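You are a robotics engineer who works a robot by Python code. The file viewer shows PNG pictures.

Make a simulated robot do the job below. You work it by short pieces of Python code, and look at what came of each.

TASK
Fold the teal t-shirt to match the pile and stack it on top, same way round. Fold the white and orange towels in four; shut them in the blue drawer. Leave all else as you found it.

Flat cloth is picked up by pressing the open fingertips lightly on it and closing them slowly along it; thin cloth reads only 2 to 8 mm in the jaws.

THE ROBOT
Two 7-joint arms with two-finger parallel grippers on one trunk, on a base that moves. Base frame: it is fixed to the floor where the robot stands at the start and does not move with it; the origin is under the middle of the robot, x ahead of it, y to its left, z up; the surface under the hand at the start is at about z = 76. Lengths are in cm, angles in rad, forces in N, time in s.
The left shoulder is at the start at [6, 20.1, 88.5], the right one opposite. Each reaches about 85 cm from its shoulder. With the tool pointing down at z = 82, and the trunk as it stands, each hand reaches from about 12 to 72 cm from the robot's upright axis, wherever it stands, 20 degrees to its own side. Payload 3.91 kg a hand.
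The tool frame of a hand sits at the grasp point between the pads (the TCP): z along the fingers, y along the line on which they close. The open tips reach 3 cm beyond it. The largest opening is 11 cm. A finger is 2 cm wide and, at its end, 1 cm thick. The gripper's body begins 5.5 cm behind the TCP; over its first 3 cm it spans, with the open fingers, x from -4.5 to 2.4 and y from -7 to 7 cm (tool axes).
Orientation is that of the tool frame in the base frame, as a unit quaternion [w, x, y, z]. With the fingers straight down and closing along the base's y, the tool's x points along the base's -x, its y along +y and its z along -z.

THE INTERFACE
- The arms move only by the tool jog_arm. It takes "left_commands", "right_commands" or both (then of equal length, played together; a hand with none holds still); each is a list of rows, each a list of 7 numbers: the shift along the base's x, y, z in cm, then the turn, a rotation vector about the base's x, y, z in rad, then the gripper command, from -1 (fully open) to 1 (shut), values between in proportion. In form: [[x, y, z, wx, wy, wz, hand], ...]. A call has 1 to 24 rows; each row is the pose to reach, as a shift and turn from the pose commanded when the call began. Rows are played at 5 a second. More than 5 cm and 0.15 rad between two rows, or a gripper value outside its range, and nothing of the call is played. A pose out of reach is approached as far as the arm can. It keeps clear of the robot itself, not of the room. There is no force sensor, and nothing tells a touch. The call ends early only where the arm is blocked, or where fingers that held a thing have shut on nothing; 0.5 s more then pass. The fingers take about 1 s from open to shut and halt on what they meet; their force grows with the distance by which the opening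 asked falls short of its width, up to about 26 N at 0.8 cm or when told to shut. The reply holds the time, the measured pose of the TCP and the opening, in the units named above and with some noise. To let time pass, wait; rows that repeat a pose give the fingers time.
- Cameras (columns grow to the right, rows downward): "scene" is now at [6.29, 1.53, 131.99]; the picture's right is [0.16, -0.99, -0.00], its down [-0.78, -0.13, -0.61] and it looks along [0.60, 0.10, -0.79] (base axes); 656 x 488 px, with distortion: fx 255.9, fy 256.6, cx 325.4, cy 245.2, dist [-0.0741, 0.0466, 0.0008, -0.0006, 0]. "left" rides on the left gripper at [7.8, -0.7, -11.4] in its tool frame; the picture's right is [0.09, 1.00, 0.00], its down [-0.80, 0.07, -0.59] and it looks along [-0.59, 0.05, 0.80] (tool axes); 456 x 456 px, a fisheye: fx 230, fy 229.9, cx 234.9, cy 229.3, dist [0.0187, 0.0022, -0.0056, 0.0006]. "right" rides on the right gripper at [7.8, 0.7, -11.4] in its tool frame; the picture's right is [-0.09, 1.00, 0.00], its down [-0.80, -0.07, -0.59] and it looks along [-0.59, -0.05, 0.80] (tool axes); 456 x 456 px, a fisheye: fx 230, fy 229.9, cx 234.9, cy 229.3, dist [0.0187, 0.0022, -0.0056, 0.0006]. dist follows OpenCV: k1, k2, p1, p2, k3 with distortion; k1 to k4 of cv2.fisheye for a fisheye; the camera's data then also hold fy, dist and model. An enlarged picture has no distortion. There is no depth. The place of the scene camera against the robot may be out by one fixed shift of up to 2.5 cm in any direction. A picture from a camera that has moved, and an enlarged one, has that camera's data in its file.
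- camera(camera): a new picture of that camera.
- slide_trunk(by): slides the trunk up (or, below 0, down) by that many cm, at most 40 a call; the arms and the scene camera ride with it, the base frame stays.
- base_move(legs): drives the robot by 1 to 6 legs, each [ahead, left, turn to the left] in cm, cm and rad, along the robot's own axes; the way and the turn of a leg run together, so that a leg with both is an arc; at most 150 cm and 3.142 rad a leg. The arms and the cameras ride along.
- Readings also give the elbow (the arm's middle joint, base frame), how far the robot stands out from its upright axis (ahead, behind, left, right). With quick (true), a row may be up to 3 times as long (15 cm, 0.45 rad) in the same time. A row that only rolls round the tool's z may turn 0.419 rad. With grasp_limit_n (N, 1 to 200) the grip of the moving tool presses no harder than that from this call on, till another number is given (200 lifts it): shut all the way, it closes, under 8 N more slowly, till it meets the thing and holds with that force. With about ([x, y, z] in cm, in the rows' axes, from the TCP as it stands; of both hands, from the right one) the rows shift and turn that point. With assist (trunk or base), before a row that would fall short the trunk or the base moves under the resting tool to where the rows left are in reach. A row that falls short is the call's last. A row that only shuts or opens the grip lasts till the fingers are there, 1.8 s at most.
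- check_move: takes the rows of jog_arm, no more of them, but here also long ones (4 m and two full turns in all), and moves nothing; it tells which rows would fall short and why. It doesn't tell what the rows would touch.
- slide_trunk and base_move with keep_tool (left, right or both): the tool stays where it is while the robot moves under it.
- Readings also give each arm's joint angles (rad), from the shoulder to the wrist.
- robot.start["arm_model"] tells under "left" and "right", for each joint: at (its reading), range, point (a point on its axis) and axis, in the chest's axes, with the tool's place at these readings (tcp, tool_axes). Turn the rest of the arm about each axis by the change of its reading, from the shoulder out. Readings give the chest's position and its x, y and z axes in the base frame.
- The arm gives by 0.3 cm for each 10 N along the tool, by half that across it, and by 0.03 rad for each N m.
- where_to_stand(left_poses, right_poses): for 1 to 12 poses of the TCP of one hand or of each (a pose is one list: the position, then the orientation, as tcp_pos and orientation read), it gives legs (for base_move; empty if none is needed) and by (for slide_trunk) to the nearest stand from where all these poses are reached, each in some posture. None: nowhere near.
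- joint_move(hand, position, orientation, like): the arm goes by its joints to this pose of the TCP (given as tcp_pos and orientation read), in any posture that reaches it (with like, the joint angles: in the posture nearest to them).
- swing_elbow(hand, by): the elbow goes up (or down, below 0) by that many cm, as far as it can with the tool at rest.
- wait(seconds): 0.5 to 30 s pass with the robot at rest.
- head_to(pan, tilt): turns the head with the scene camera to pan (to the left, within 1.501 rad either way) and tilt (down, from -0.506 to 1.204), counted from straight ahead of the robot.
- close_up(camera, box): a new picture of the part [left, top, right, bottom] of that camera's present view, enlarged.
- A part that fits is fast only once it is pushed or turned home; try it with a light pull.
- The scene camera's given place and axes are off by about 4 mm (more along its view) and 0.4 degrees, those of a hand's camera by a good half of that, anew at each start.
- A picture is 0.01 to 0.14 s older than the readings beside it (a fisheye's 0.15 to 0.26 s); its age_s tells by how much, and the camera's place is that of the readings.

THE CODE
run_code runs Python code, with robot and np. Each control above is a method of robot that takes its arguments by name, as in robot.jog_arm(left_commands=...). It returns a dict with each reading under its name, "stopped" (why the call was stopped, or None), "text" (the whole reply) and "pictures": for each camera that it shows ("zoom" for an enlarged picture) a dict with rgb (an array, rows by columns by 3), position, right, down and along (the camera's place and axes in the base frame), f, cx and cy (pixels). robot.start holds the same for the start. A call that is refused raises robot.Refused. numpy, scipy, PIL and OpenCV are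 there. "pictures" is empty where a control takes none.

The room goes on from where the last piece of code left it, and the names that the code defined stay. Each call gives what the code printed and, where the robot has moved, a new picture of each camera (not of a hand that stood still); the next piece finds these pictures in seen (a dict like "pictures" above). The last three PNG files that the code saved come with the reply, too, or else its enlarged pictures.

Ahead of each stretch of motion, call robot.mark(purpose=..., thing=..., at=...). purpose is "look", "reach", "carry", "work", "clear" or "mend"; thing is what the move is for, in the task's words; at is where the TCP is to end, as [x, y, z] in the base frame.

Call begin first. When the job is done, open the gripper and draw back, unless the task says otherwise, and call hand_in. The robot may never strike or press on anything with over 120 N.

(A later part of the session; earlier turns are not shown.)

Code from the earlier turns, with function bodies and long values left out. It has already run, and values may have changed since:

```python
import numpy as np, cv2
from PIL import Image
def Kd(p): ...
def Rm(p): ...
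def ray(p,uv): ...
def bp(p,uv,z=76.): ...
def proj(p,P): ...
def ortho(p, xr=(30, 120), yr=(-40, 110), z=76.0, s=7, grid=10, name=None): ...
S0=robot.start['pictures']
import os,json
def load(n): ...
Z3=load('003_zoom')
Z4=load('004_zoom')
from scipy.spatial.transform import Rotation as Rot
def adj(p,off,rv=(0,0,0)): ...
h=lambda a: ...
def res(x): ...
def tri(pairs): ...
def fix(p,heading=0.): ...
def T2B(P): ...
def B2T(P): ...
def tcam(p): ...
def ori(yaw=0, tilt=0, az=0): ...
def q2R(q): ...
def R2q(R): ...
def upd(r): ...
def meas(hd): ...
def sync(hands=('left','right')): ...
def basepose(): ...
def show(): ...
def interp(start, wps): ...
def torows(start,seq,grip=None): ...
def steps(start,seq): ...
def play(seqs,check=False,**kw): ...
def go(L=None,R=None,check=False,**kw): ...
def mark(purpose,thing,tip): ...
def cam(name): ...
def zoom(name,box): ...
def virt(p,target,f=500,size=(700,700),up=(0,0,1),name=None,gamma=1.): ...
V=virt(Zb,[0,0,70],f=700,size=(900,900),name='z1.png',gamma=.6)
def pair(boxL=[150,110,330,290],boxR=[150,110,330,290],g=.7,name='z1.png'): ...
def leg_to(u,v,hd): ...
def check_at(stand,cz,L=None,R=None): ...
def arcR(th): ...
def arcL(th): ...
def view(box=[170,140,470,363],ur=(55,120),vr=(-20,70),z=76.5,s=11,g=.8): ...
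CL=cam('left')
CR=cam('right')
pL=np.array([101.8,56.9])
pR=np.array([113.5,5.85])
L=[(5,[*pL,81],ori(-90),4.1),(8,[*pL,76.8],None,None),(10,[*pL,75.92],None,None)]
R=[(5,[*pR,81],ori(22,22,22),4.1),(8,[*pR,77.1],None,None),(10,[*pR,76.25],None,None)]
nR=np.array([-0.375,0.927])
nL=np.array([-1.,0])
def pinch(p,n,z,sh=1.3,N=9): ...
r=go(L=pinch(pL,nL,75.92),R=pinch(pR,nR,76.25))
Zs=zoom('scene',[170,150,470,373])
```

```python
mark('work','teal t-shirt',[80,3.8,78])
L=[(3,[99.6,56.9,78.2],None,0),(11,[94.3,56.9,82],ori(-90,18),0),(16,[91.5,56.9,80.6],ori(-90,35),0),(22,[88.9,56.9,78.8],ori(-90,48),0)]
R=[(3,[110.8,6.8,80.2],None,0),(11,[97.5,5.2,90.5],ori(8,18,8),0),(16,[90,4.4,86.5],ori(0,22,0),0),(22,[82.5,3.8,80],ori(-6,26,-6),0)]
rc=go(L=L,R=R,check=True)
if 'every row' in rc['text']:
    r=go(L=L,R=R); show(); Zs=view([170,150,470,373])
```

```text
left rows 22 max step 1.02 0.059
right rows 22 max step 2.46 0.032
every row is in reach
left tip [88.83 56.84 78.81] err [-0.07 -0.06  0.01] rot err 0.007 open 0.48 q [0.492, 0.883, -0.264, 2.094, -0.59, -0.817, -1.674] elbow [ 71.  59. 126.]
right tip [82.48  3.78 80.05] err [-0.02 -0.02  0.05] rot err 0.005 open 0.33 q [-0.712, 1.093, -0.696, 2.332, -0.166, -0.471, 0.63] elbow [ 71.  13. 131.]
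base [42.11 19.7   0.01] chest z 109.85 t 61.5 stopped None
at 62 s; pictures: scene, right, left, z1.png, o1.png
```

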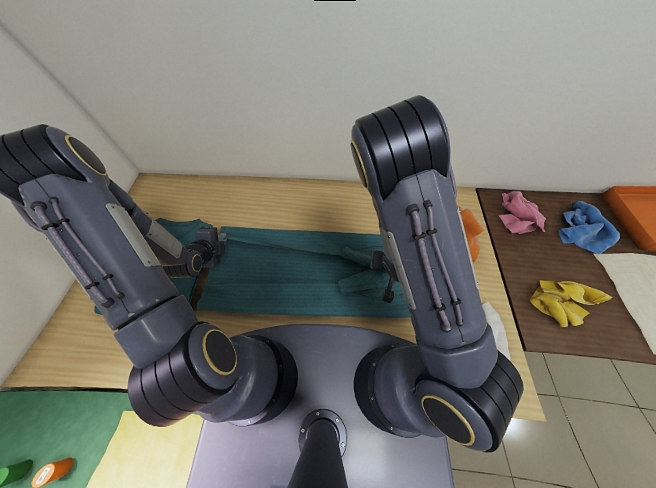

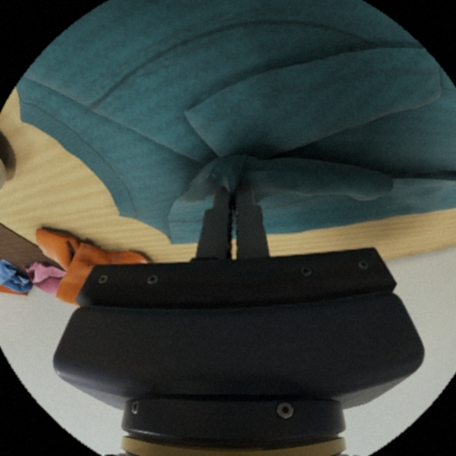

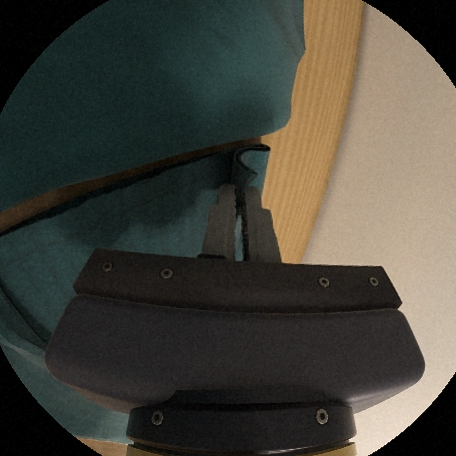

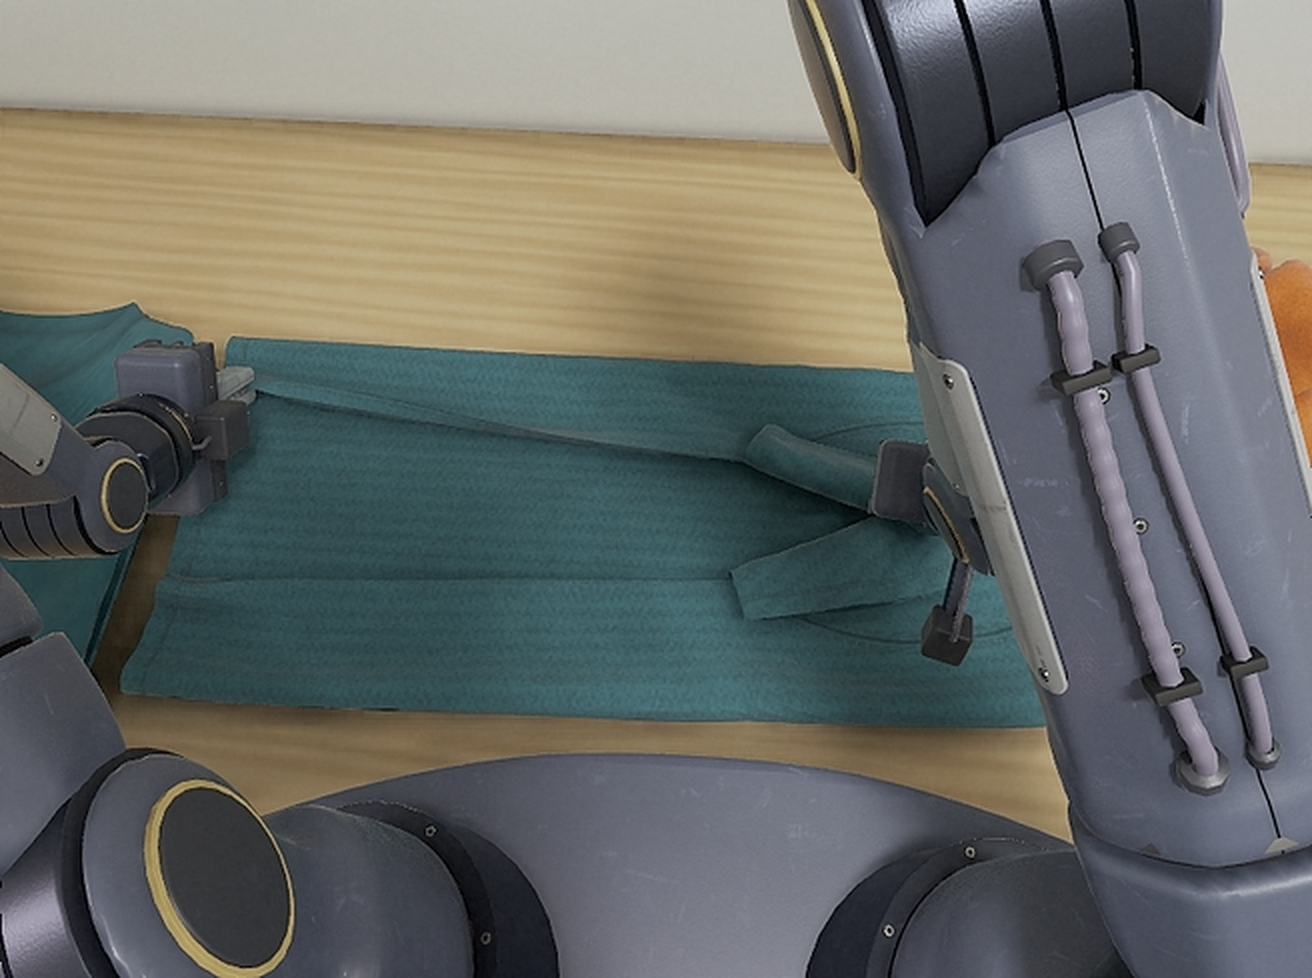

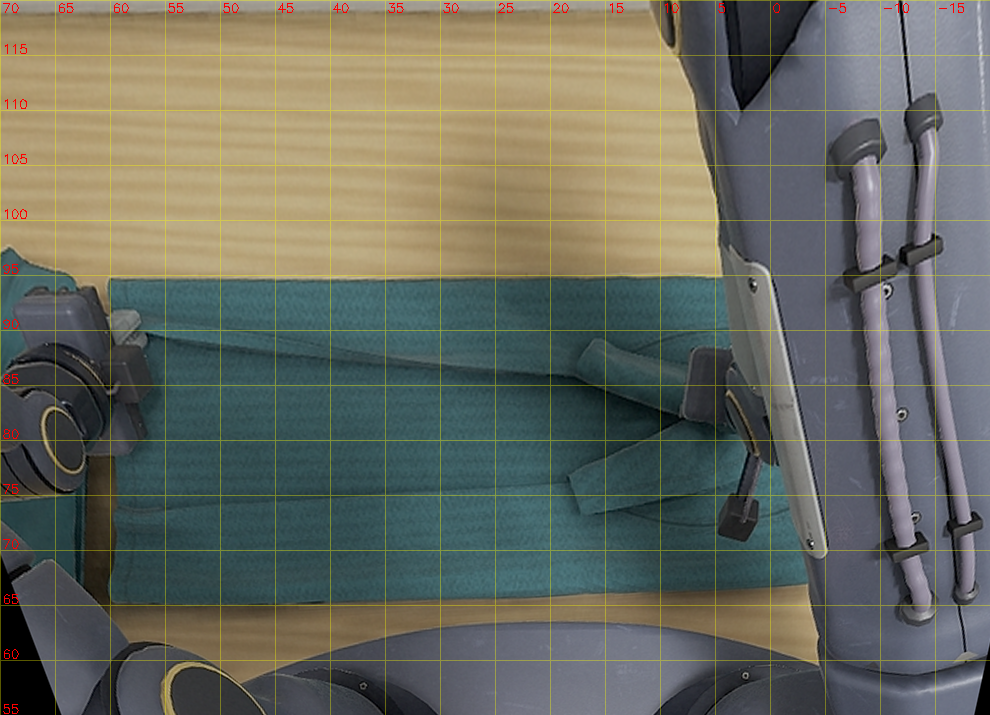

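```python
L=[(4,[87.2,56.9,78.5],None,0),(6,[87,56.9,78.7],None,3),(7,[86.8,56.9,78.7],None,3),(10,[83.3,56.9,79.2],None,3),(13,[80,56.9,83],ori(-90,35),3.5),(19,[78,56.9,92],ori(-90,8),4.2)]
R=[(4,[80.2,3.8,78.2],None,0),(6,[80,3.8,78.2],None,3.5),(7,[79.9,3.8,78.2],None,3.5),(10,[78.8,3.8,80.8],ori(-6,22,-6),3.5),(13,[79,3.5,85],ori(-10,14,-6),3.8),(19,[86,3,93],ori(-25,0,0),4.2)]
rc=go(L=L,R=R,check=True)
if 'every row' in rc['text']:
    mark('clear','teal t-shirt',[86,3,93])
    r=go(L=L,R=R); show(); Zs=view([170,150,470,373])
```

```text
left rows 19 max step 1.92 0.079
right rows 19 max step 2.34 0.060
every row is in reach
left tip [78.01 56.97 92.02] err [0.01 0.07 0.02] rot err 0.002 open 4.29 q [0.761, 0.253, 0.333, 2.112, -0.618, 0.59, -1.573] elbow [ 54.  57. 139.]
right tip [85.99  3.02 93.07] err [-0.01  0.02  0.07] rot err 0.003 open 4.11 q [-0.534, 0.602, -0.527, 1.885, -0.091, 0.752, 0.597] elbow [ 65.  -0. 139.]
base [42.11 19.7   0.01] chest z 109.85 t 70.5 stopped None
at 71 s; pictures: scene, right, left, z1.png, o1.png
```

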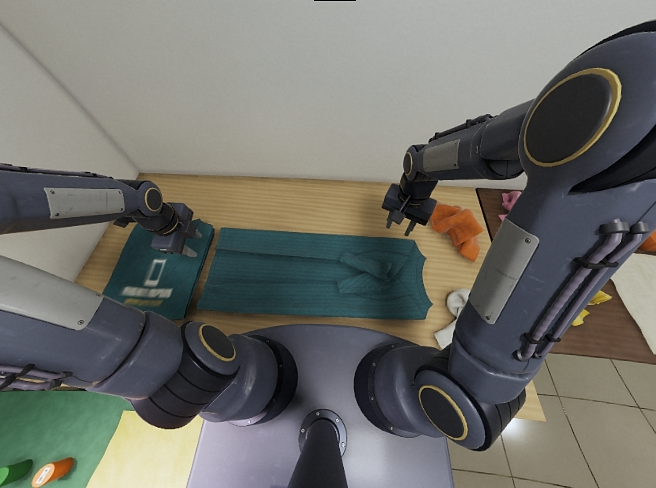

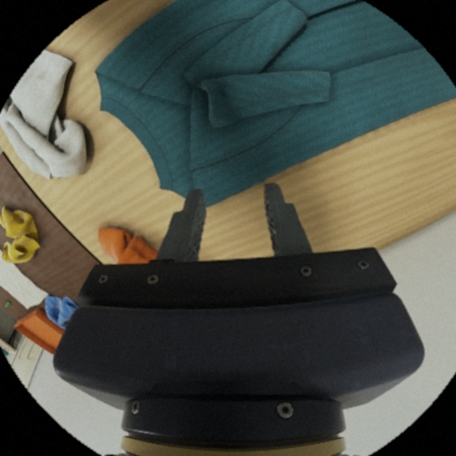

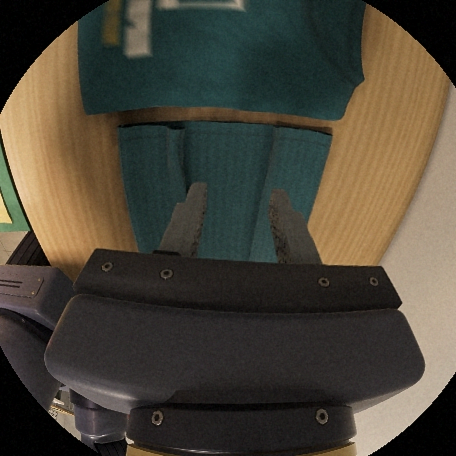

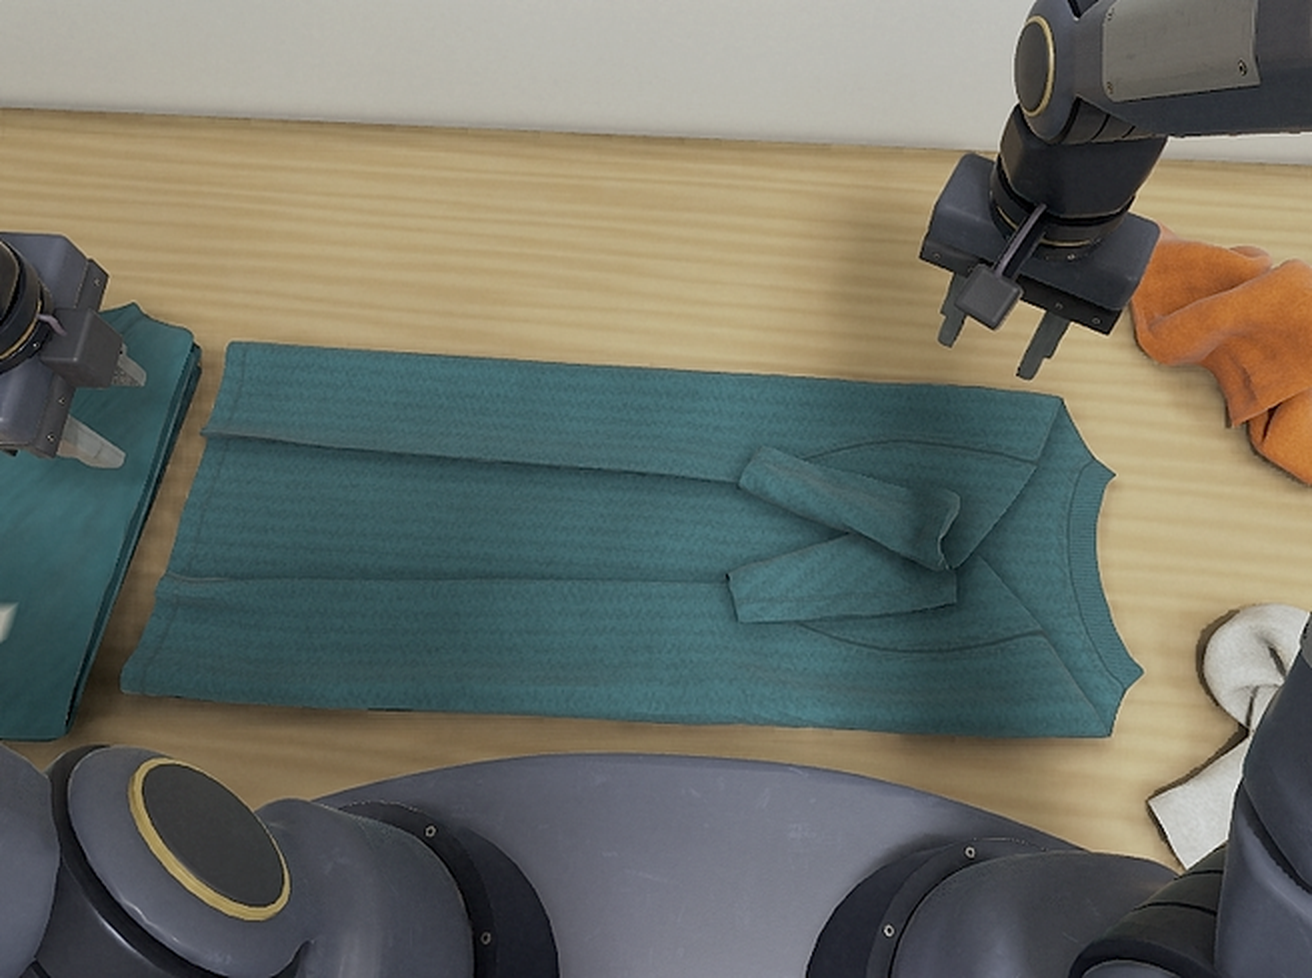

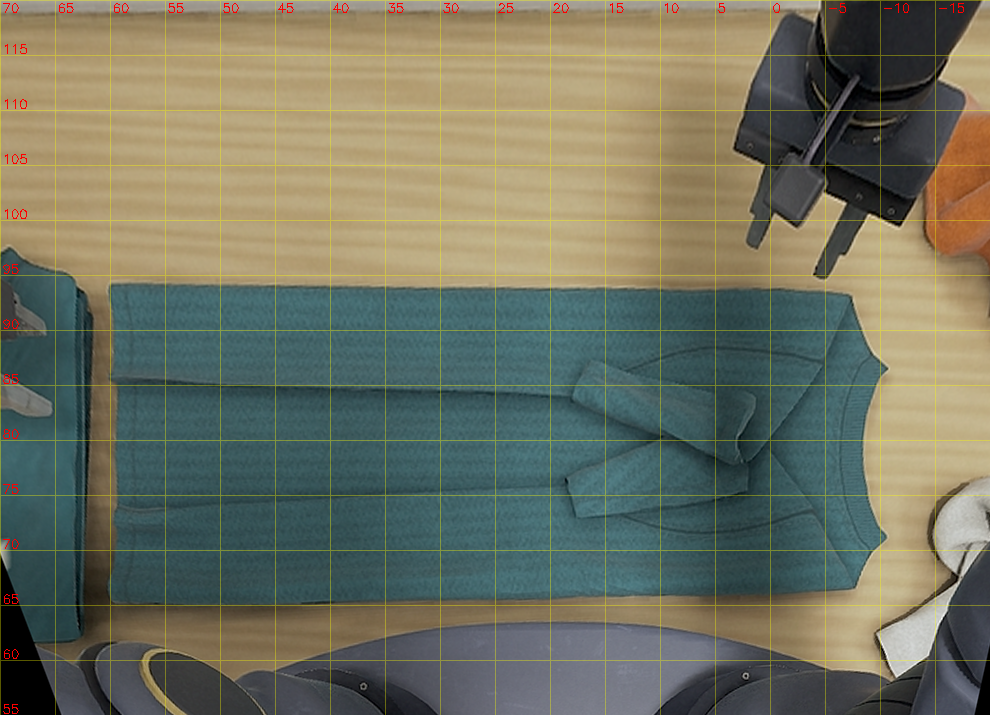

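```python
z3=tcam(fix(Z3)); z4=tcam(fix(Z4))
R0=tcam(S0['right']); 
print(sorted(os.listdir('pics'))[-60:])
Z8=tcam(load('008_zoom'))
print('handle corners',tri([(z3,h([864,945])),(Z8,[168,237])]),tri([(z3,h([1055,942])),(Z8,[262,205])]))
print('handle L (v+)',tri([(z3,h([864,945])),(Z8,[262,205])]),'R',tri([(z3,h([1055,942])),(Z8,[168,237])]))
# column: rays of its edges in V (robot at origin, heading -0.194)
Qb=Rot.from_rotvec([0,0,0.194])
for uv in ([486,480],[483,665],[527,715],[545,480],[618,450],[600,665]):
    d=Qb.apply(ray(V,[uv])[0]); o=Qb.apply(V['position']-[-0.09,-0.16,0])
    print(uv,[(o+d*(yy-o[1])/d[1]).round(1) for yy in (-8,-6,6,8)])
Zb2=zoom('left',[0,200,110,400]); virt(Zb2,[30,20,80],f=500,size=(900,900),name='z1.png',gamma=.6);
```

```text
['055_right.json', '055_right.png', '055_scene.json', '055_scene.png', '057_zoom.json', '057_zoom.png', '058_left.json', '058_left.png', '058_right.json', '058_right.png', '058_scene.json', '058_scene.png', '060_left.json', '060_left.png', '061_right.json', '061_right.png', '062_left.json', '062_left.png', '062_right.json', '062_right.png', '062_scene.json', '062_scene.png', '065_zoom.json', '065_zoom.png', '066_zoom.json', '066_zoom.png', '067_left.json', '067_left.png', '067_right.json', '067_right.png', '067_scene.json', '067_scene.png', '069_zoom.json', '069_zoom.png', '070_zoom.json', '070_zoom.png', '071_zoom.json', '071_zoom.png', '072_left.json', '072_left.png', '072_right.json', '072_right.png', '072_scene.json', '072_scene.png', '075_zoom.json', '075_zoom.png', '076_left.json', '076_left.png', '076_right.json', '076_right.png', '076_scene.json', '076_scene.png', '079_zoom.json', '079_zoom.png', '080_left.json', '080_left.png', '080_right.json', '080_right.png', '080_scene.json', '080_scene.png']
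handle corners (array([44.45, -3.44, 56.68]), [3.7, 3.7]) (array([38.97, -8.98, 76.15]), [2.32, 2.32])
handle L (v+) (array([41.41, -0.7 , 67.62]), [0.02, 0.02]) R (array([ 41.36, -11.31,  67.62]), [0.08, 0.08])
[486, 480] [array([-11.1,  -8. ,  60. ]), array([-9.7, -6. , 61.1]), array([-1.6,  6. , 67.7]), array([-0.3,  8. , 68.8])]
[483, 665] [array([-11.3,  -8. ,  25.8]), array([-9.9, -6. , 27.8]), array([-1.8,  6. , 39.6]), array([-0.4,  8. , 41.6])]
[527, 715] [array([-21.2,  -8. ,  10.4]), array([-19.6,  -6. ,  12.7]), array([-10. ,   6. ,  26.9]), array([-8.4,  8. , 29.2])]
[545, 480] [array([-22.4,  -8. ,  57.4]), array([-20.7,  -6. ,  58.5]), array([-10.9,   6. ,  65.5]), array([-9.3,  8. , 66.7])]
[618, 450] [array([-37.7,  -8. ,  59.3]), array([-35.7,  -6. ,  60.4]), array([-23.5,   6. ,  67.1]), array([-21.5,   8. ,  68.2])]
[600, 665] [array([-38.5,  -8. ,  14.5]), array([-36.4,  -6. ,  16.7]), array([-24.1,   6. ,  30.2]), array([-22.1,   8. ,  32.5])]
at 71 s; pictures: z1.png
```

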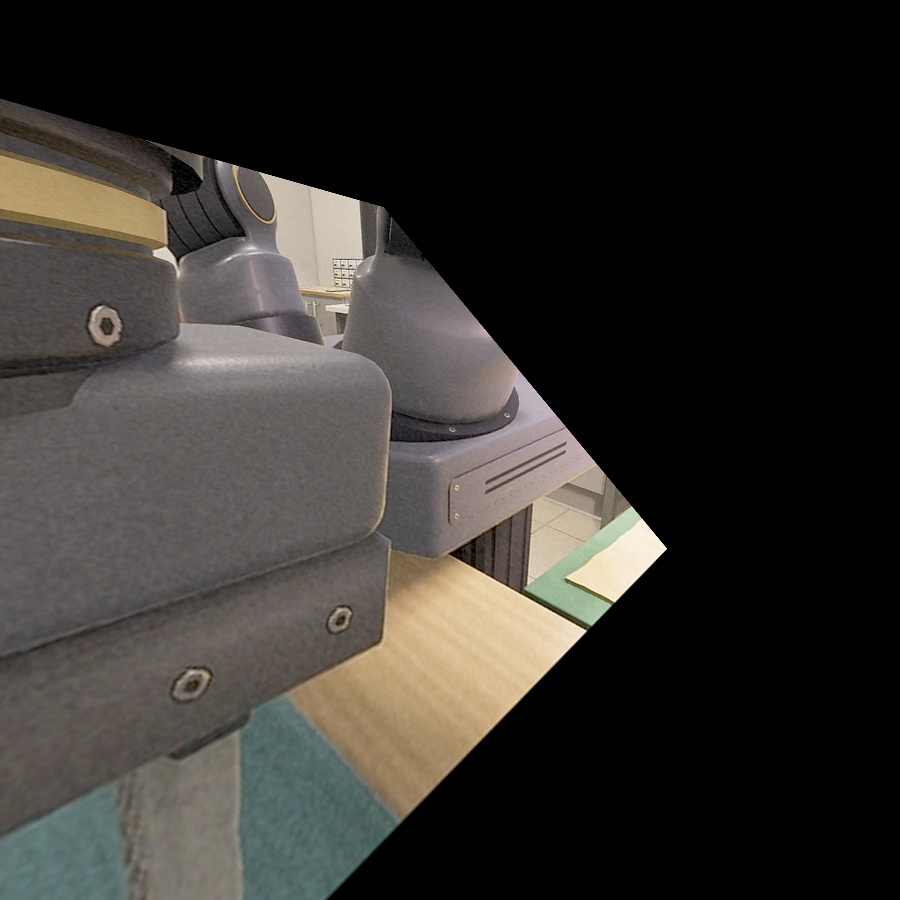

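```python
def hf(u,v,z,t): return ([u,v,z],ori(-90,t,90))
P1=[(57.3,84,0),(57.3,76,0),(48,85,5),(38,95,15),(27,104.7,25)]
P2=[(27,104.7,25),(17,96.5,35),(7,86.5,45),(-2,78.5,50),(-8,80,50),(-10,90,30)]
for hd_,u0,v1,v2 in((0.7,39,24,-20),(0.6,39,26,-16)):
    check_at((u0,v1,hd_),109.85,[([60,60,92],ori(-90))]+[hf(68.5,*p) for p in P1],[([86,35,93],ori(-60))]+[hf(90.8,*p) for p in P1])
    check_at((u0,v2,hd_),109.85,[([60,30,100],ori(-90))]+[hf(68.5,*p) for p in P2],[([86,5,100],ori(-60))]+[hf(90.8,*p) for p in P2])
```

```text
every row is in reach
left hand would fall short: row 6, 7 (row 6: the arm would meet the robot's body; short by 5.7 cm and 0.0 rad; another posture of the arm reaches the last pose; with assist the robot looks for a place from which the rows are in reach)
every row is in reach
left hand would fall short: row 6, 7 (row 6: the arm would meet the robot's body; short by 6.3 cm and 0.0 rad; another posture of the arm reaches the last pose; with assist the robot looks for a place from which the rows are in reach)
at 71 s; pictures: scene
```

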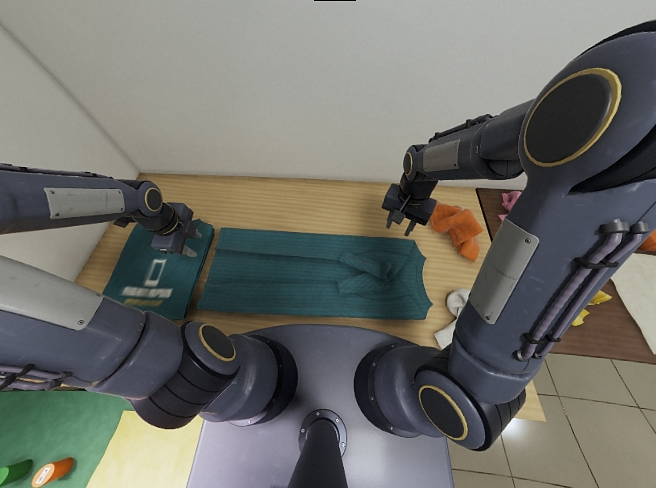

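```python
P1=[(57.3,84,0),(57.3,76,0),(48,85,8),(38,95,20),(27,104.7,32)]
P2=[(27,104.7,32),(17,96.5,38),(7,86.5,42),(-2,78.5,45),(-6,80,45),(-6,90,25)]
for hd_,u0,v2 in((0.7,38,-26),(0.7,38,-30),(0.55,36,-24)):
    print(hd_,u0,v2)
    check_at((u0,v2,hd_),109.85,[([60,30,100],ori(-90))]+[hf(68.5,*p) for p in P2],[([86,5,100],ori(-60))]+[hf(90.8,*p) for p in P2])
check_at((38,22,0.7),109.85,[([60,60,92],ori(-90))]+[hf(68.5,*p) for p in P1],[([86,35,93],ori(-60))]+[hf(90.8,*p) for p in P1])
```

```text
0.7 38 -26
every row is in reach
0.7 38 -30
right hand would fall short: row 2 (row 2: joint 4 at its end (1 is at the shoulder); short by 5.8 cm and 0.209 rad; another posture of the arm reaches the last pose; with assist the robot looks for a place from which the rows are in reach)
0.55 36 -24
right hand would fall short: row 2 (row 2: joint 4 at its end (1 is at the shoulder); short by 4.6 cm and 0.175 rad; another posture of the arm reaches the last pose; with assist the robot looks for a place from which the rows are in reach)
every row is in reach
at 71 s; pictures: scene
```

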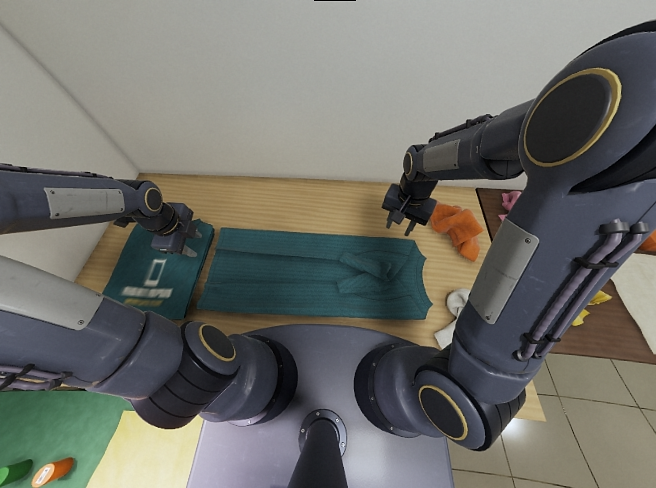

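```python
P1=[(57.3,84,10),(57.3,76,10),(48,85,15),(38,95,22),(28,103,30),(22,101.5,35)]
P2=[(23.5,102,35),(17,96.5,38),(7,86.5,42),(-2,78.5,45),(-7,80,45),(-7,90,25)]
check_at((38,17,0.7),109.85,[([60,60,92],ori(-90))]+[hf(68.5,*p) for p in P1],[([86,35,93],ori(-60))]+[hf(90.8,*p) for p in P1])
check_at((38,-27,0.7),109.85,[([60,30,100],ori(-90))]+[hf(68.5,*p) for p in P2],[([86,5,100],ori(-60))]+[hf(90.8,*p) for p in P2])
print(leg_to(38,17,0.7))
```

```text
every row is in reach
every row is in reach
[-4.889630070149313, -1.1180560475310148, 0.689]
at 71 s; pictures: scene
```

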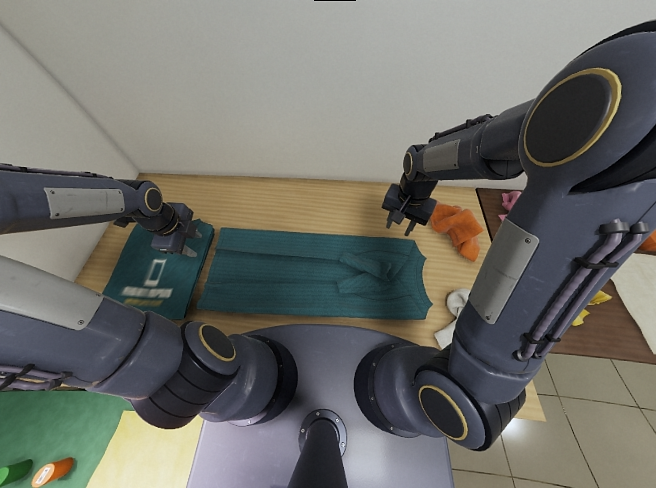

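```python
mark('reach','teal t-shirt',[67,57.3,76])
r=robot.base_move(legs=[leg_to(38,17,0.7)],keep_tool='left'); upd(r); sync(); show()
if not r['stopped']:
    L=[(8,[68.5,57,86],ori(-90,8,90),4.6),(14,[67.2,57.3,82],ori(-90,8,90),4.6)]
    R=[(8,[90,50,88],ori(-50,6,90),4.6),(14,[92,57.3,82],ori(-90,8,90),4.6)]
    rc=go(L=L,R=R,check=True)
    if 'every row' in rc['text']:
        r=go(L=L,R=R); show()
        CL=cam('left'); CR=cam('right')
        ortho(CL,(55,80),(45,70),s=28,z=76.6,grid=5,name='o1.png');
        ortho(CR,(80,105),(45,70),s=28,z=76.6,grid=5,name='o2.png');
```

```text
left tip [78.21 56.66 92.05] err [0. 0. 0.] rot err 0.000 open 4.29 q [-0.009, 0.949, 0.483, 1.398, -0.822, 1.005, -1.477] elbow [ 47.  59. 128.]
right tip [82.63 31.8  93.04] err [0. 0. 0.] rot err 0.000 open 4.11 q [-0.538, 0.599, -0.529, 1.888, -0.093, 0.75, 0.599] elbow [ 68.  16. 139.]
base [38.16 17.23  0.69] chest z 109.81 t 76.4 stopped None
left rows 14 max step 1.87 0.025
right rows 14 max step 3.08 0.141
every row is in reach
left tip [67.11 57.34 81.96] err [-0.09  0.04 -0.04] rot err 0.002 open 4.59 q [-0.024, 0.946, 0.246, 1.763, -1.086, 0.771, -1.187] elbow [ 47.  59. 129.]
right tip [91.98 57.39 81.98] err [-0.02  0.09 -0.02] rot err 0.004 open 4.41 q [-0.421, 1.452, -0.709, 0.73, 0.515, 1.049, 2.3] elbow [ 71.  34. 118.]
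base [38.16 17.25  0.69] chest z 109.82 t 79.9 stopped None
at 80 s; pictures: scene, right, left, o1.png, o2.png
```

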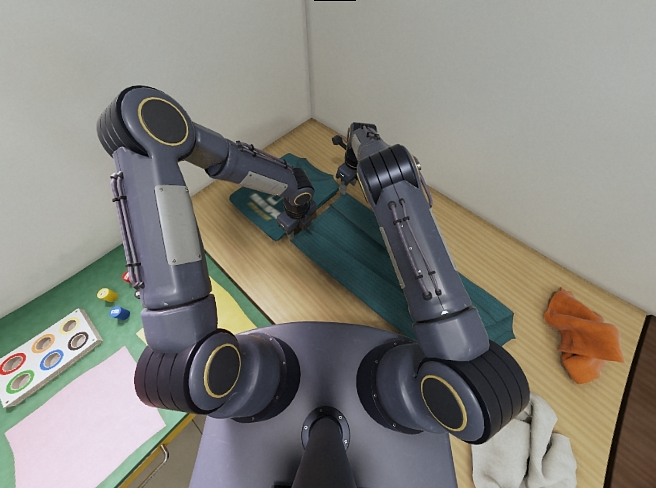

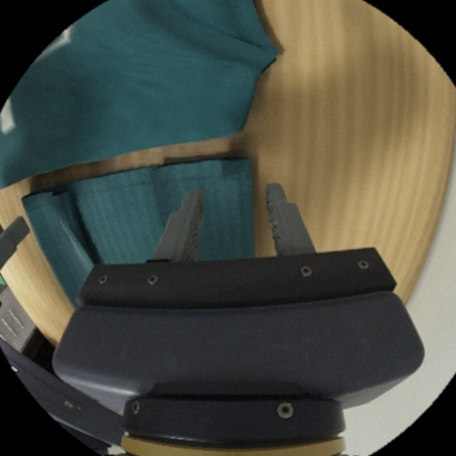

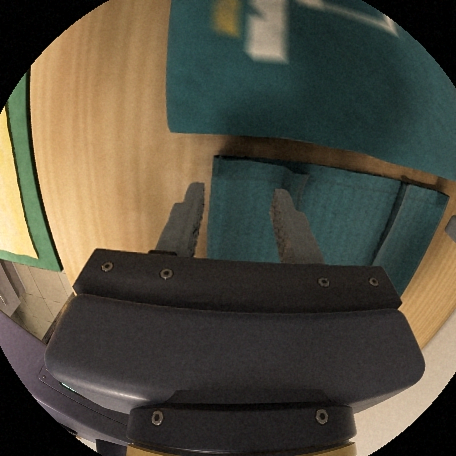

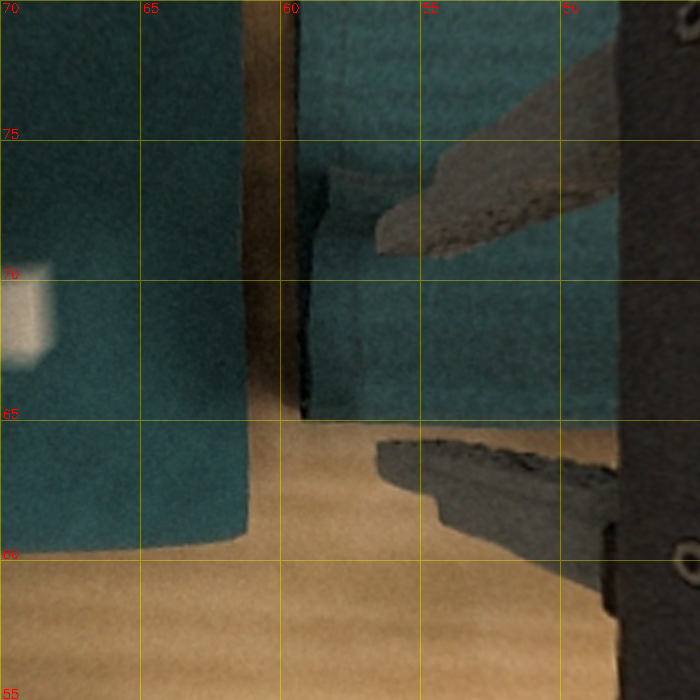

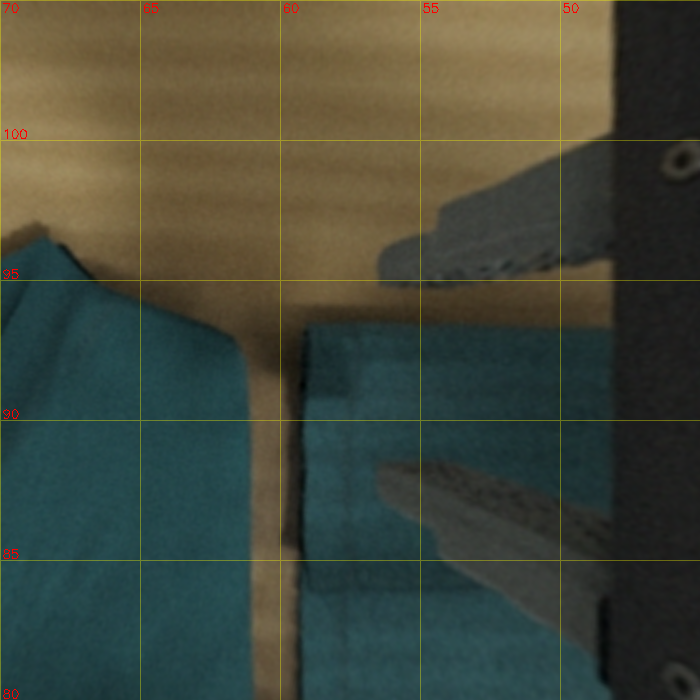

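```python
pL=np.array([66.7,57.2]); pR=np.array([91.65,57.2])
def lean(R,deg,az):
    a=np.radians(az); return Rot.from_rotvec(np.array([np.sin(a),-np.cos(a),0])*np.radians(deg))*R
L=[(3,[*pL,77.6],lean(ori(-90,8,90),2.5,0),4.6),(5,[*pL,76.15],None,None)]
R=[(3,[*pR,77.6],lean(ori(-90,8,90),2.5,180),4.6),(5,[*pR,76.15],None,None)]
r=go(L=L,R=R); show(); pair(name='z2.png')
```

```text
left tip [66.72 57.24 76.38] err [0.02 0.04 0.23] rot err 0.005 open 4.59 q [-0.033, 1.058, 0.141, 1.773, -1.237, 0.593, -1.042] elbow [ 49.  59. 126.]
right tip [91.64 57.27 76.39] err [-0.01  0.07  0.24] rot err 0.004 open 4.41 q [-0.342, 1.564, -0.67, 0.632, 0.532, 1.033, 2.292] elbow [ 73.  34. 114.]
base [38.16 17.25  0.69] chest z 109.85 t 81.2 stopped None
at 81 s; pictures: scene, right, left, z2.png
```

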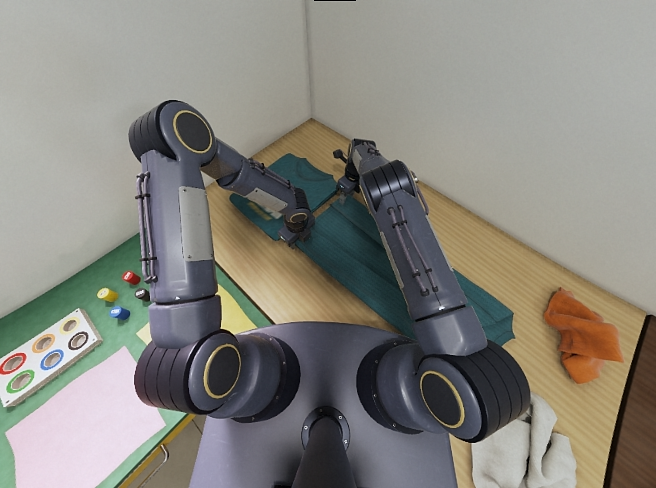

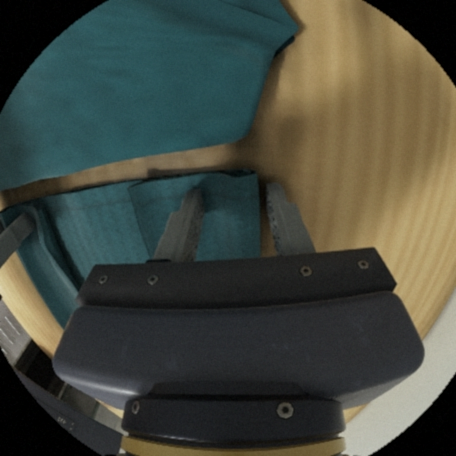

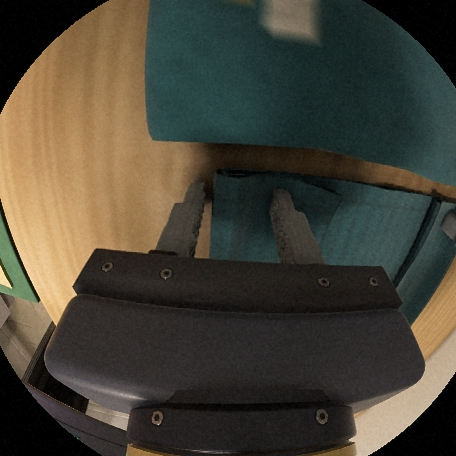

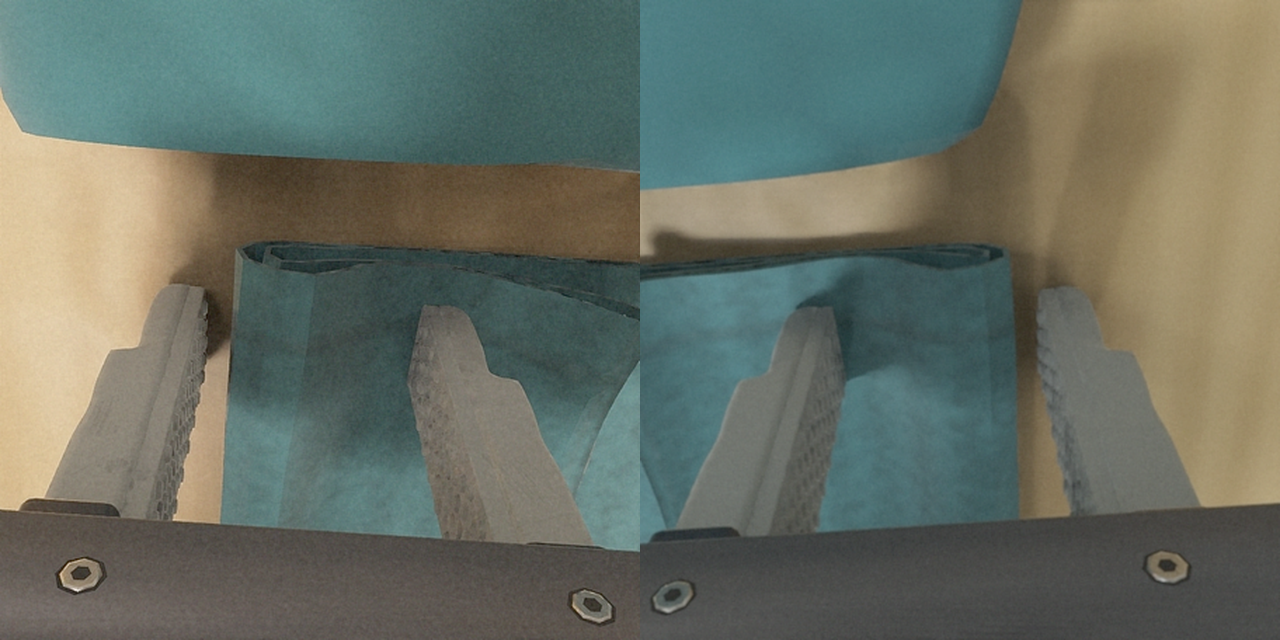

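```python
mark('work','teal t-shirt',[68.5,57.2,76])
def pinch(p,n,z,sh=1.8,N=10): return [(N,[*(p+n*sh*.75),z],None,1.5),(N+1,[*(p+n*sh*.85),z],None,0),(N+3,[*(p+n*sh),z],None,0)]
r=go(L=pinch(pL,np.array([1.,0]),76.1),R=pinch(pR,np.array([-1.,0]),76.1)); show(); pair()
```

```text
left tip [68.49 57.24 76.44] err [-0.01  0.04  0.34] rot err 0.003 open 0.69 q [-0.04, 1.086, 0.168, 1.709, -1.196, 0.635, -1.086] elbow [ 50.  59. 125.]
right tip [89.93 57.33 76.46] err [0.08 0.13 0.36] rot err 0.003 open 0.75 q [-0.391, 1.536, -0.661, 0.73, 0.538, 0.979, 2.286] elbow [ 72.  35. 115.]
base [38.16 17.25  0.69] chest z 109.83 t 84.2 stopped None
at 84 s; pictures: scene, right, left, z1.png
```

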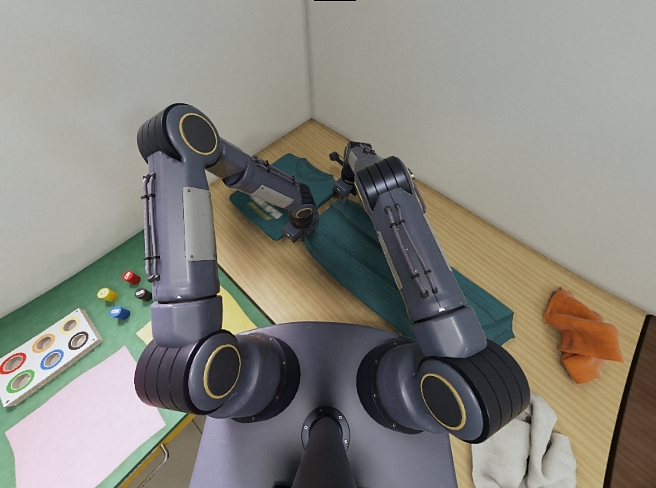

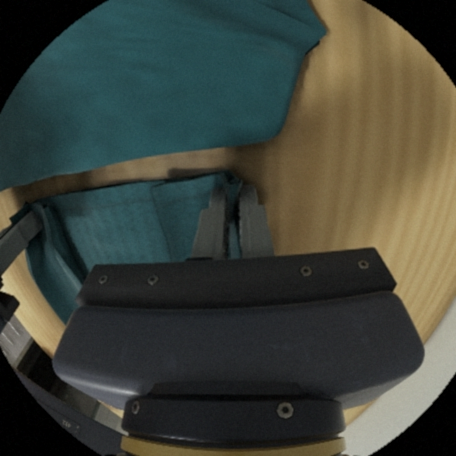

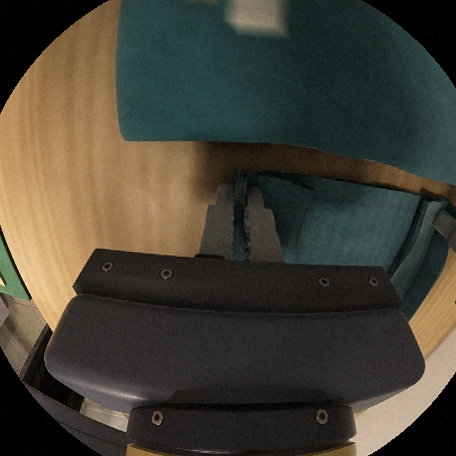

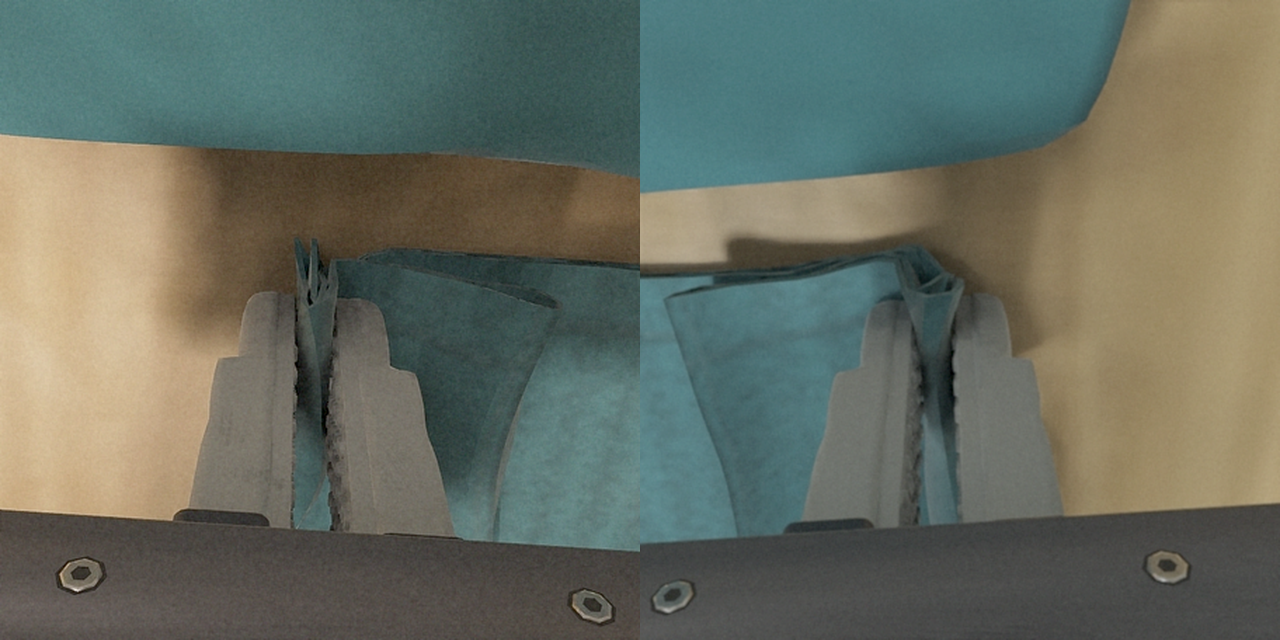

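```python
show()
def hf2(path,du=0):
    L=[(t,[68.6+du*t/path[-1][0],v,z],ori(-90,tl,90),0) for t,v,z,tl in path]
    R=[(t,[89.8+du*t/path[-1][0],v,z],ori(-90,tl,90),0) for t,v,z,tl in path]
    return L,R
L,R=hf2([(3,55.8,78.8,10),(9,45,88.3,17),(15,34.5,98,25),(20,27.5,102.5,31),(23,23.5,101.5,35)],0.3)
rc=go(L=L,R=R,check=True)
if 'every row' in rc['text']:
    mark('work','teal t-shirt',[69,-4,78.5])
    r=go(L=L,R=R); show()
```

```text
left tip [68.49 57.24 76.44] err [-0.01  0.04  0.34] rot err 0.003 open 0.69 q [-0.04, 1.086, 0.168, 1.709, -1.196, 0.635, -1.086] elbow [ 50.  59. 125.]
right tip [89.93 57.33 76.46] err [0.08 0.13 0.36] rot err 0.003 open 0.75 q [-0.391, 1.536, -0.661, 0.73, 0.538, 0.979, 2.286] elbow [ 72.  35. 115.]
base [38.16 17.25  0.69] chest z 109.83 t 84.2 stopped None
left rows 23 max step 2.79 0.023
right rows 23 max step 2.79 0.023
every row is in reach
left tip [ 68.87  23.59 101.41] err [-0.03  0.09 -0.09] rot err 0.002 open 0.42 q [-1.042, 1.026, 0.398, 1.464, -0.831, 1.609, -0.564] elbow [ 52.  32. 135.]
right tip [ 90.03  23.61 101.44] err [-0.07  0.11 -0.06] rot err 0.005 open 0.66 q [-0.195, 0.225, -0.716, 1.953, 0.611, 0.827, 1.335] elbow [ 67.   3. 141.]
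base [38.16 17.25  0.69] chest z 109.78 t 90.1 stopped None
at 90 s; pictures: scene, right, left
```

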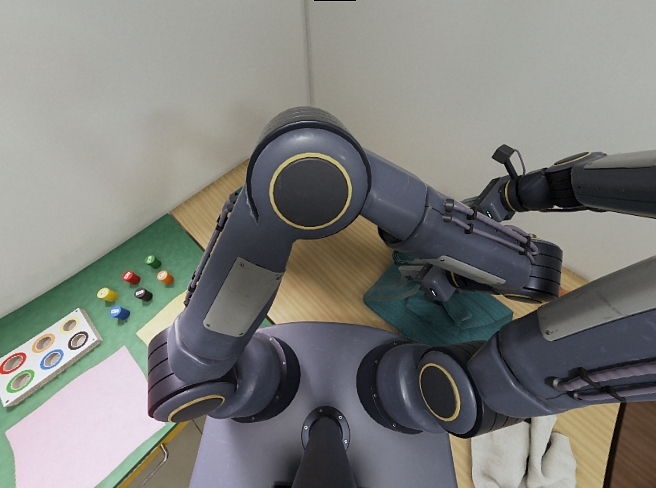

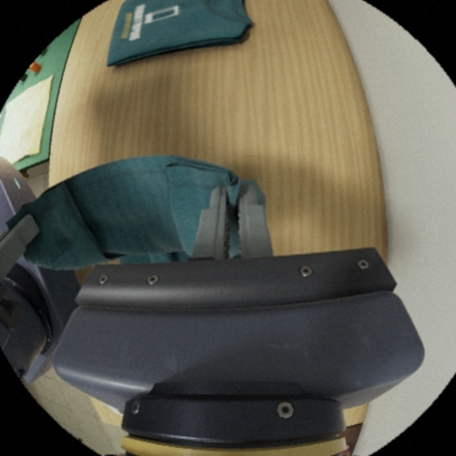

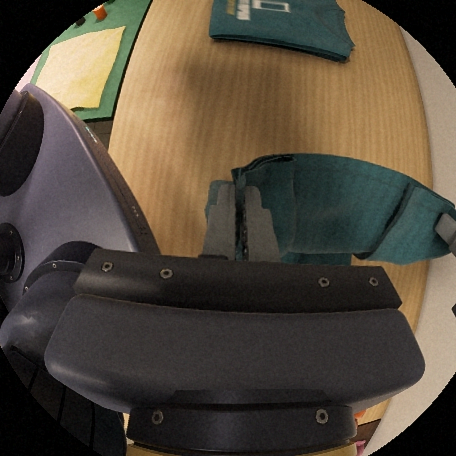

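```python
show(); pair([170,120,350,300],[130,120,310,300],g=.6)
Zs=zoom('scene',[340,220,540,369]); Zs['rgb']=(np.clip((Zs['rgb']/255.)**.7,0,1)*255).astype(np.uint8); Image.fromarray(Zs['rgb']).resize((1312,978),Image.LANCZOS).save('z2.png')
print(leg_to(38,-27,0.7))
```

```text
left tip [ 68.87  23.59 101.41] err [-0.03  0.09 -0.09] rot err 0.002 open 0.42 q [-1.042, 1.026, 0.398, 1.464, -0.831, 1.609, -0.564] elbow [ 52.  32. 135.]
right tip [ 90.03  23.61 101.44] err [-0.07  0.11 -0.06] rot err 0.005 open 0.66 q [-0.195, 0.225, -0.716, 1.953, 0.611, 0.827, 1.335] elbow [ 67.   3. 141.]
base [38.16 17.25  0.69] chest z 109.78 t 90.1 stopped None
[-28.55044896046281, -33.81371300311368, 0.004999999999999893]
at 90 s; pictures: z1.png, z2.png
```

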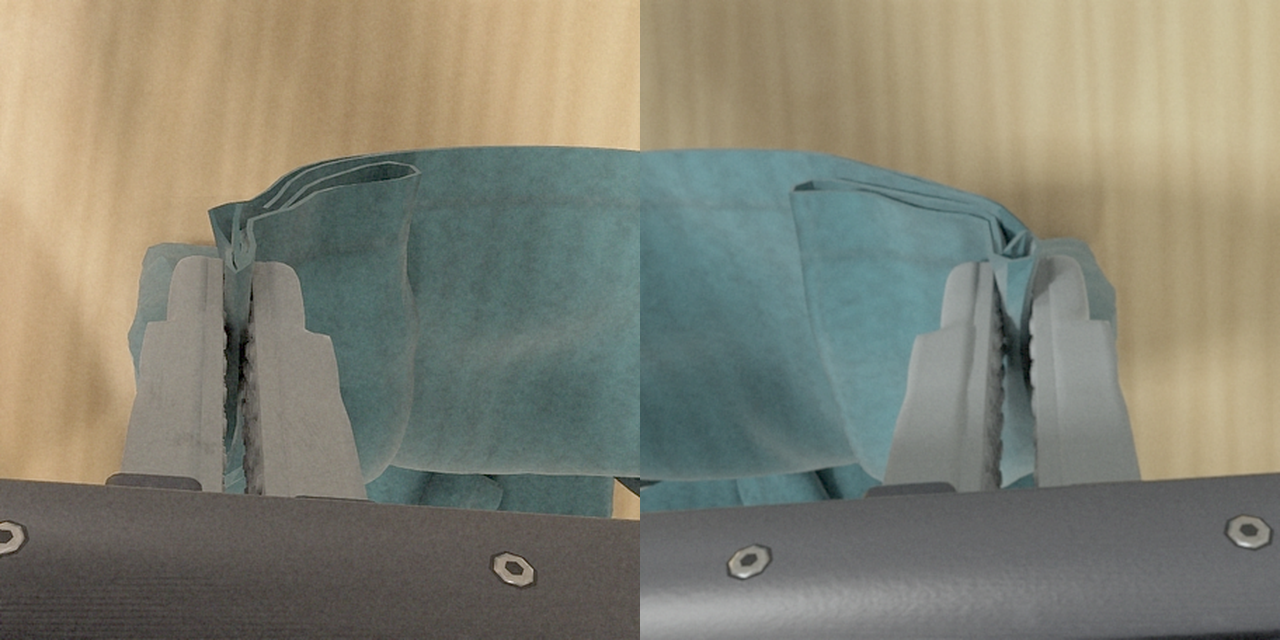

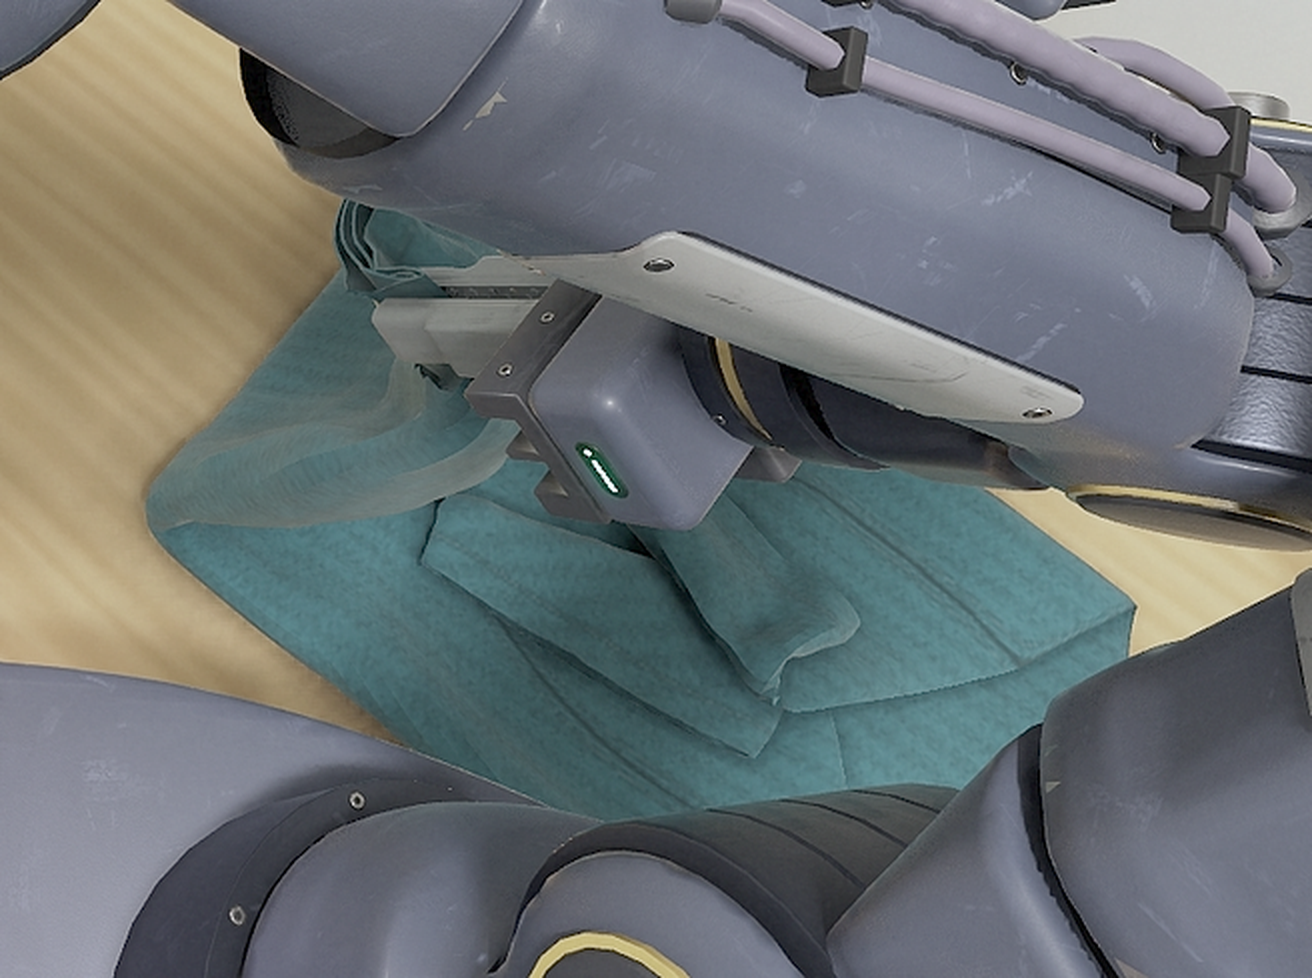

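```python
r=robot.base_move(legs=[leg_to(38,-26.5,0.7)],keep_tool='both'); upd(r); show(); sync()
S=cam('scene'); ortho(S,(40,120),(-35,70),s=9,z=76.5,grid=5,name='o1.png');
```

```text
left tip [ 68.9   24.38 101.46] err [ 0.    0.88 -0.04] rot err 0.003 open 0.42 q [-0.25, 0.656, 0.147, 1.644, -1.178, 1.121, -1.264] elbow [ 42.  10. 137.]
right tip [ 90.06  24.33 101.46] err [-0.04  0.83 -0.04] rot err 0.004 open 0.66 q [-0.503, 1.166, -0.592, 0.78, 0.682, 0.922, 2.229] elbow [ 70. -13. 128.]
base [ 37.93 -25.59   0.7 ] chest z 109.86 t 99.3 stopped None
at 100 s; pictures: scene, right, left, o1.png
```

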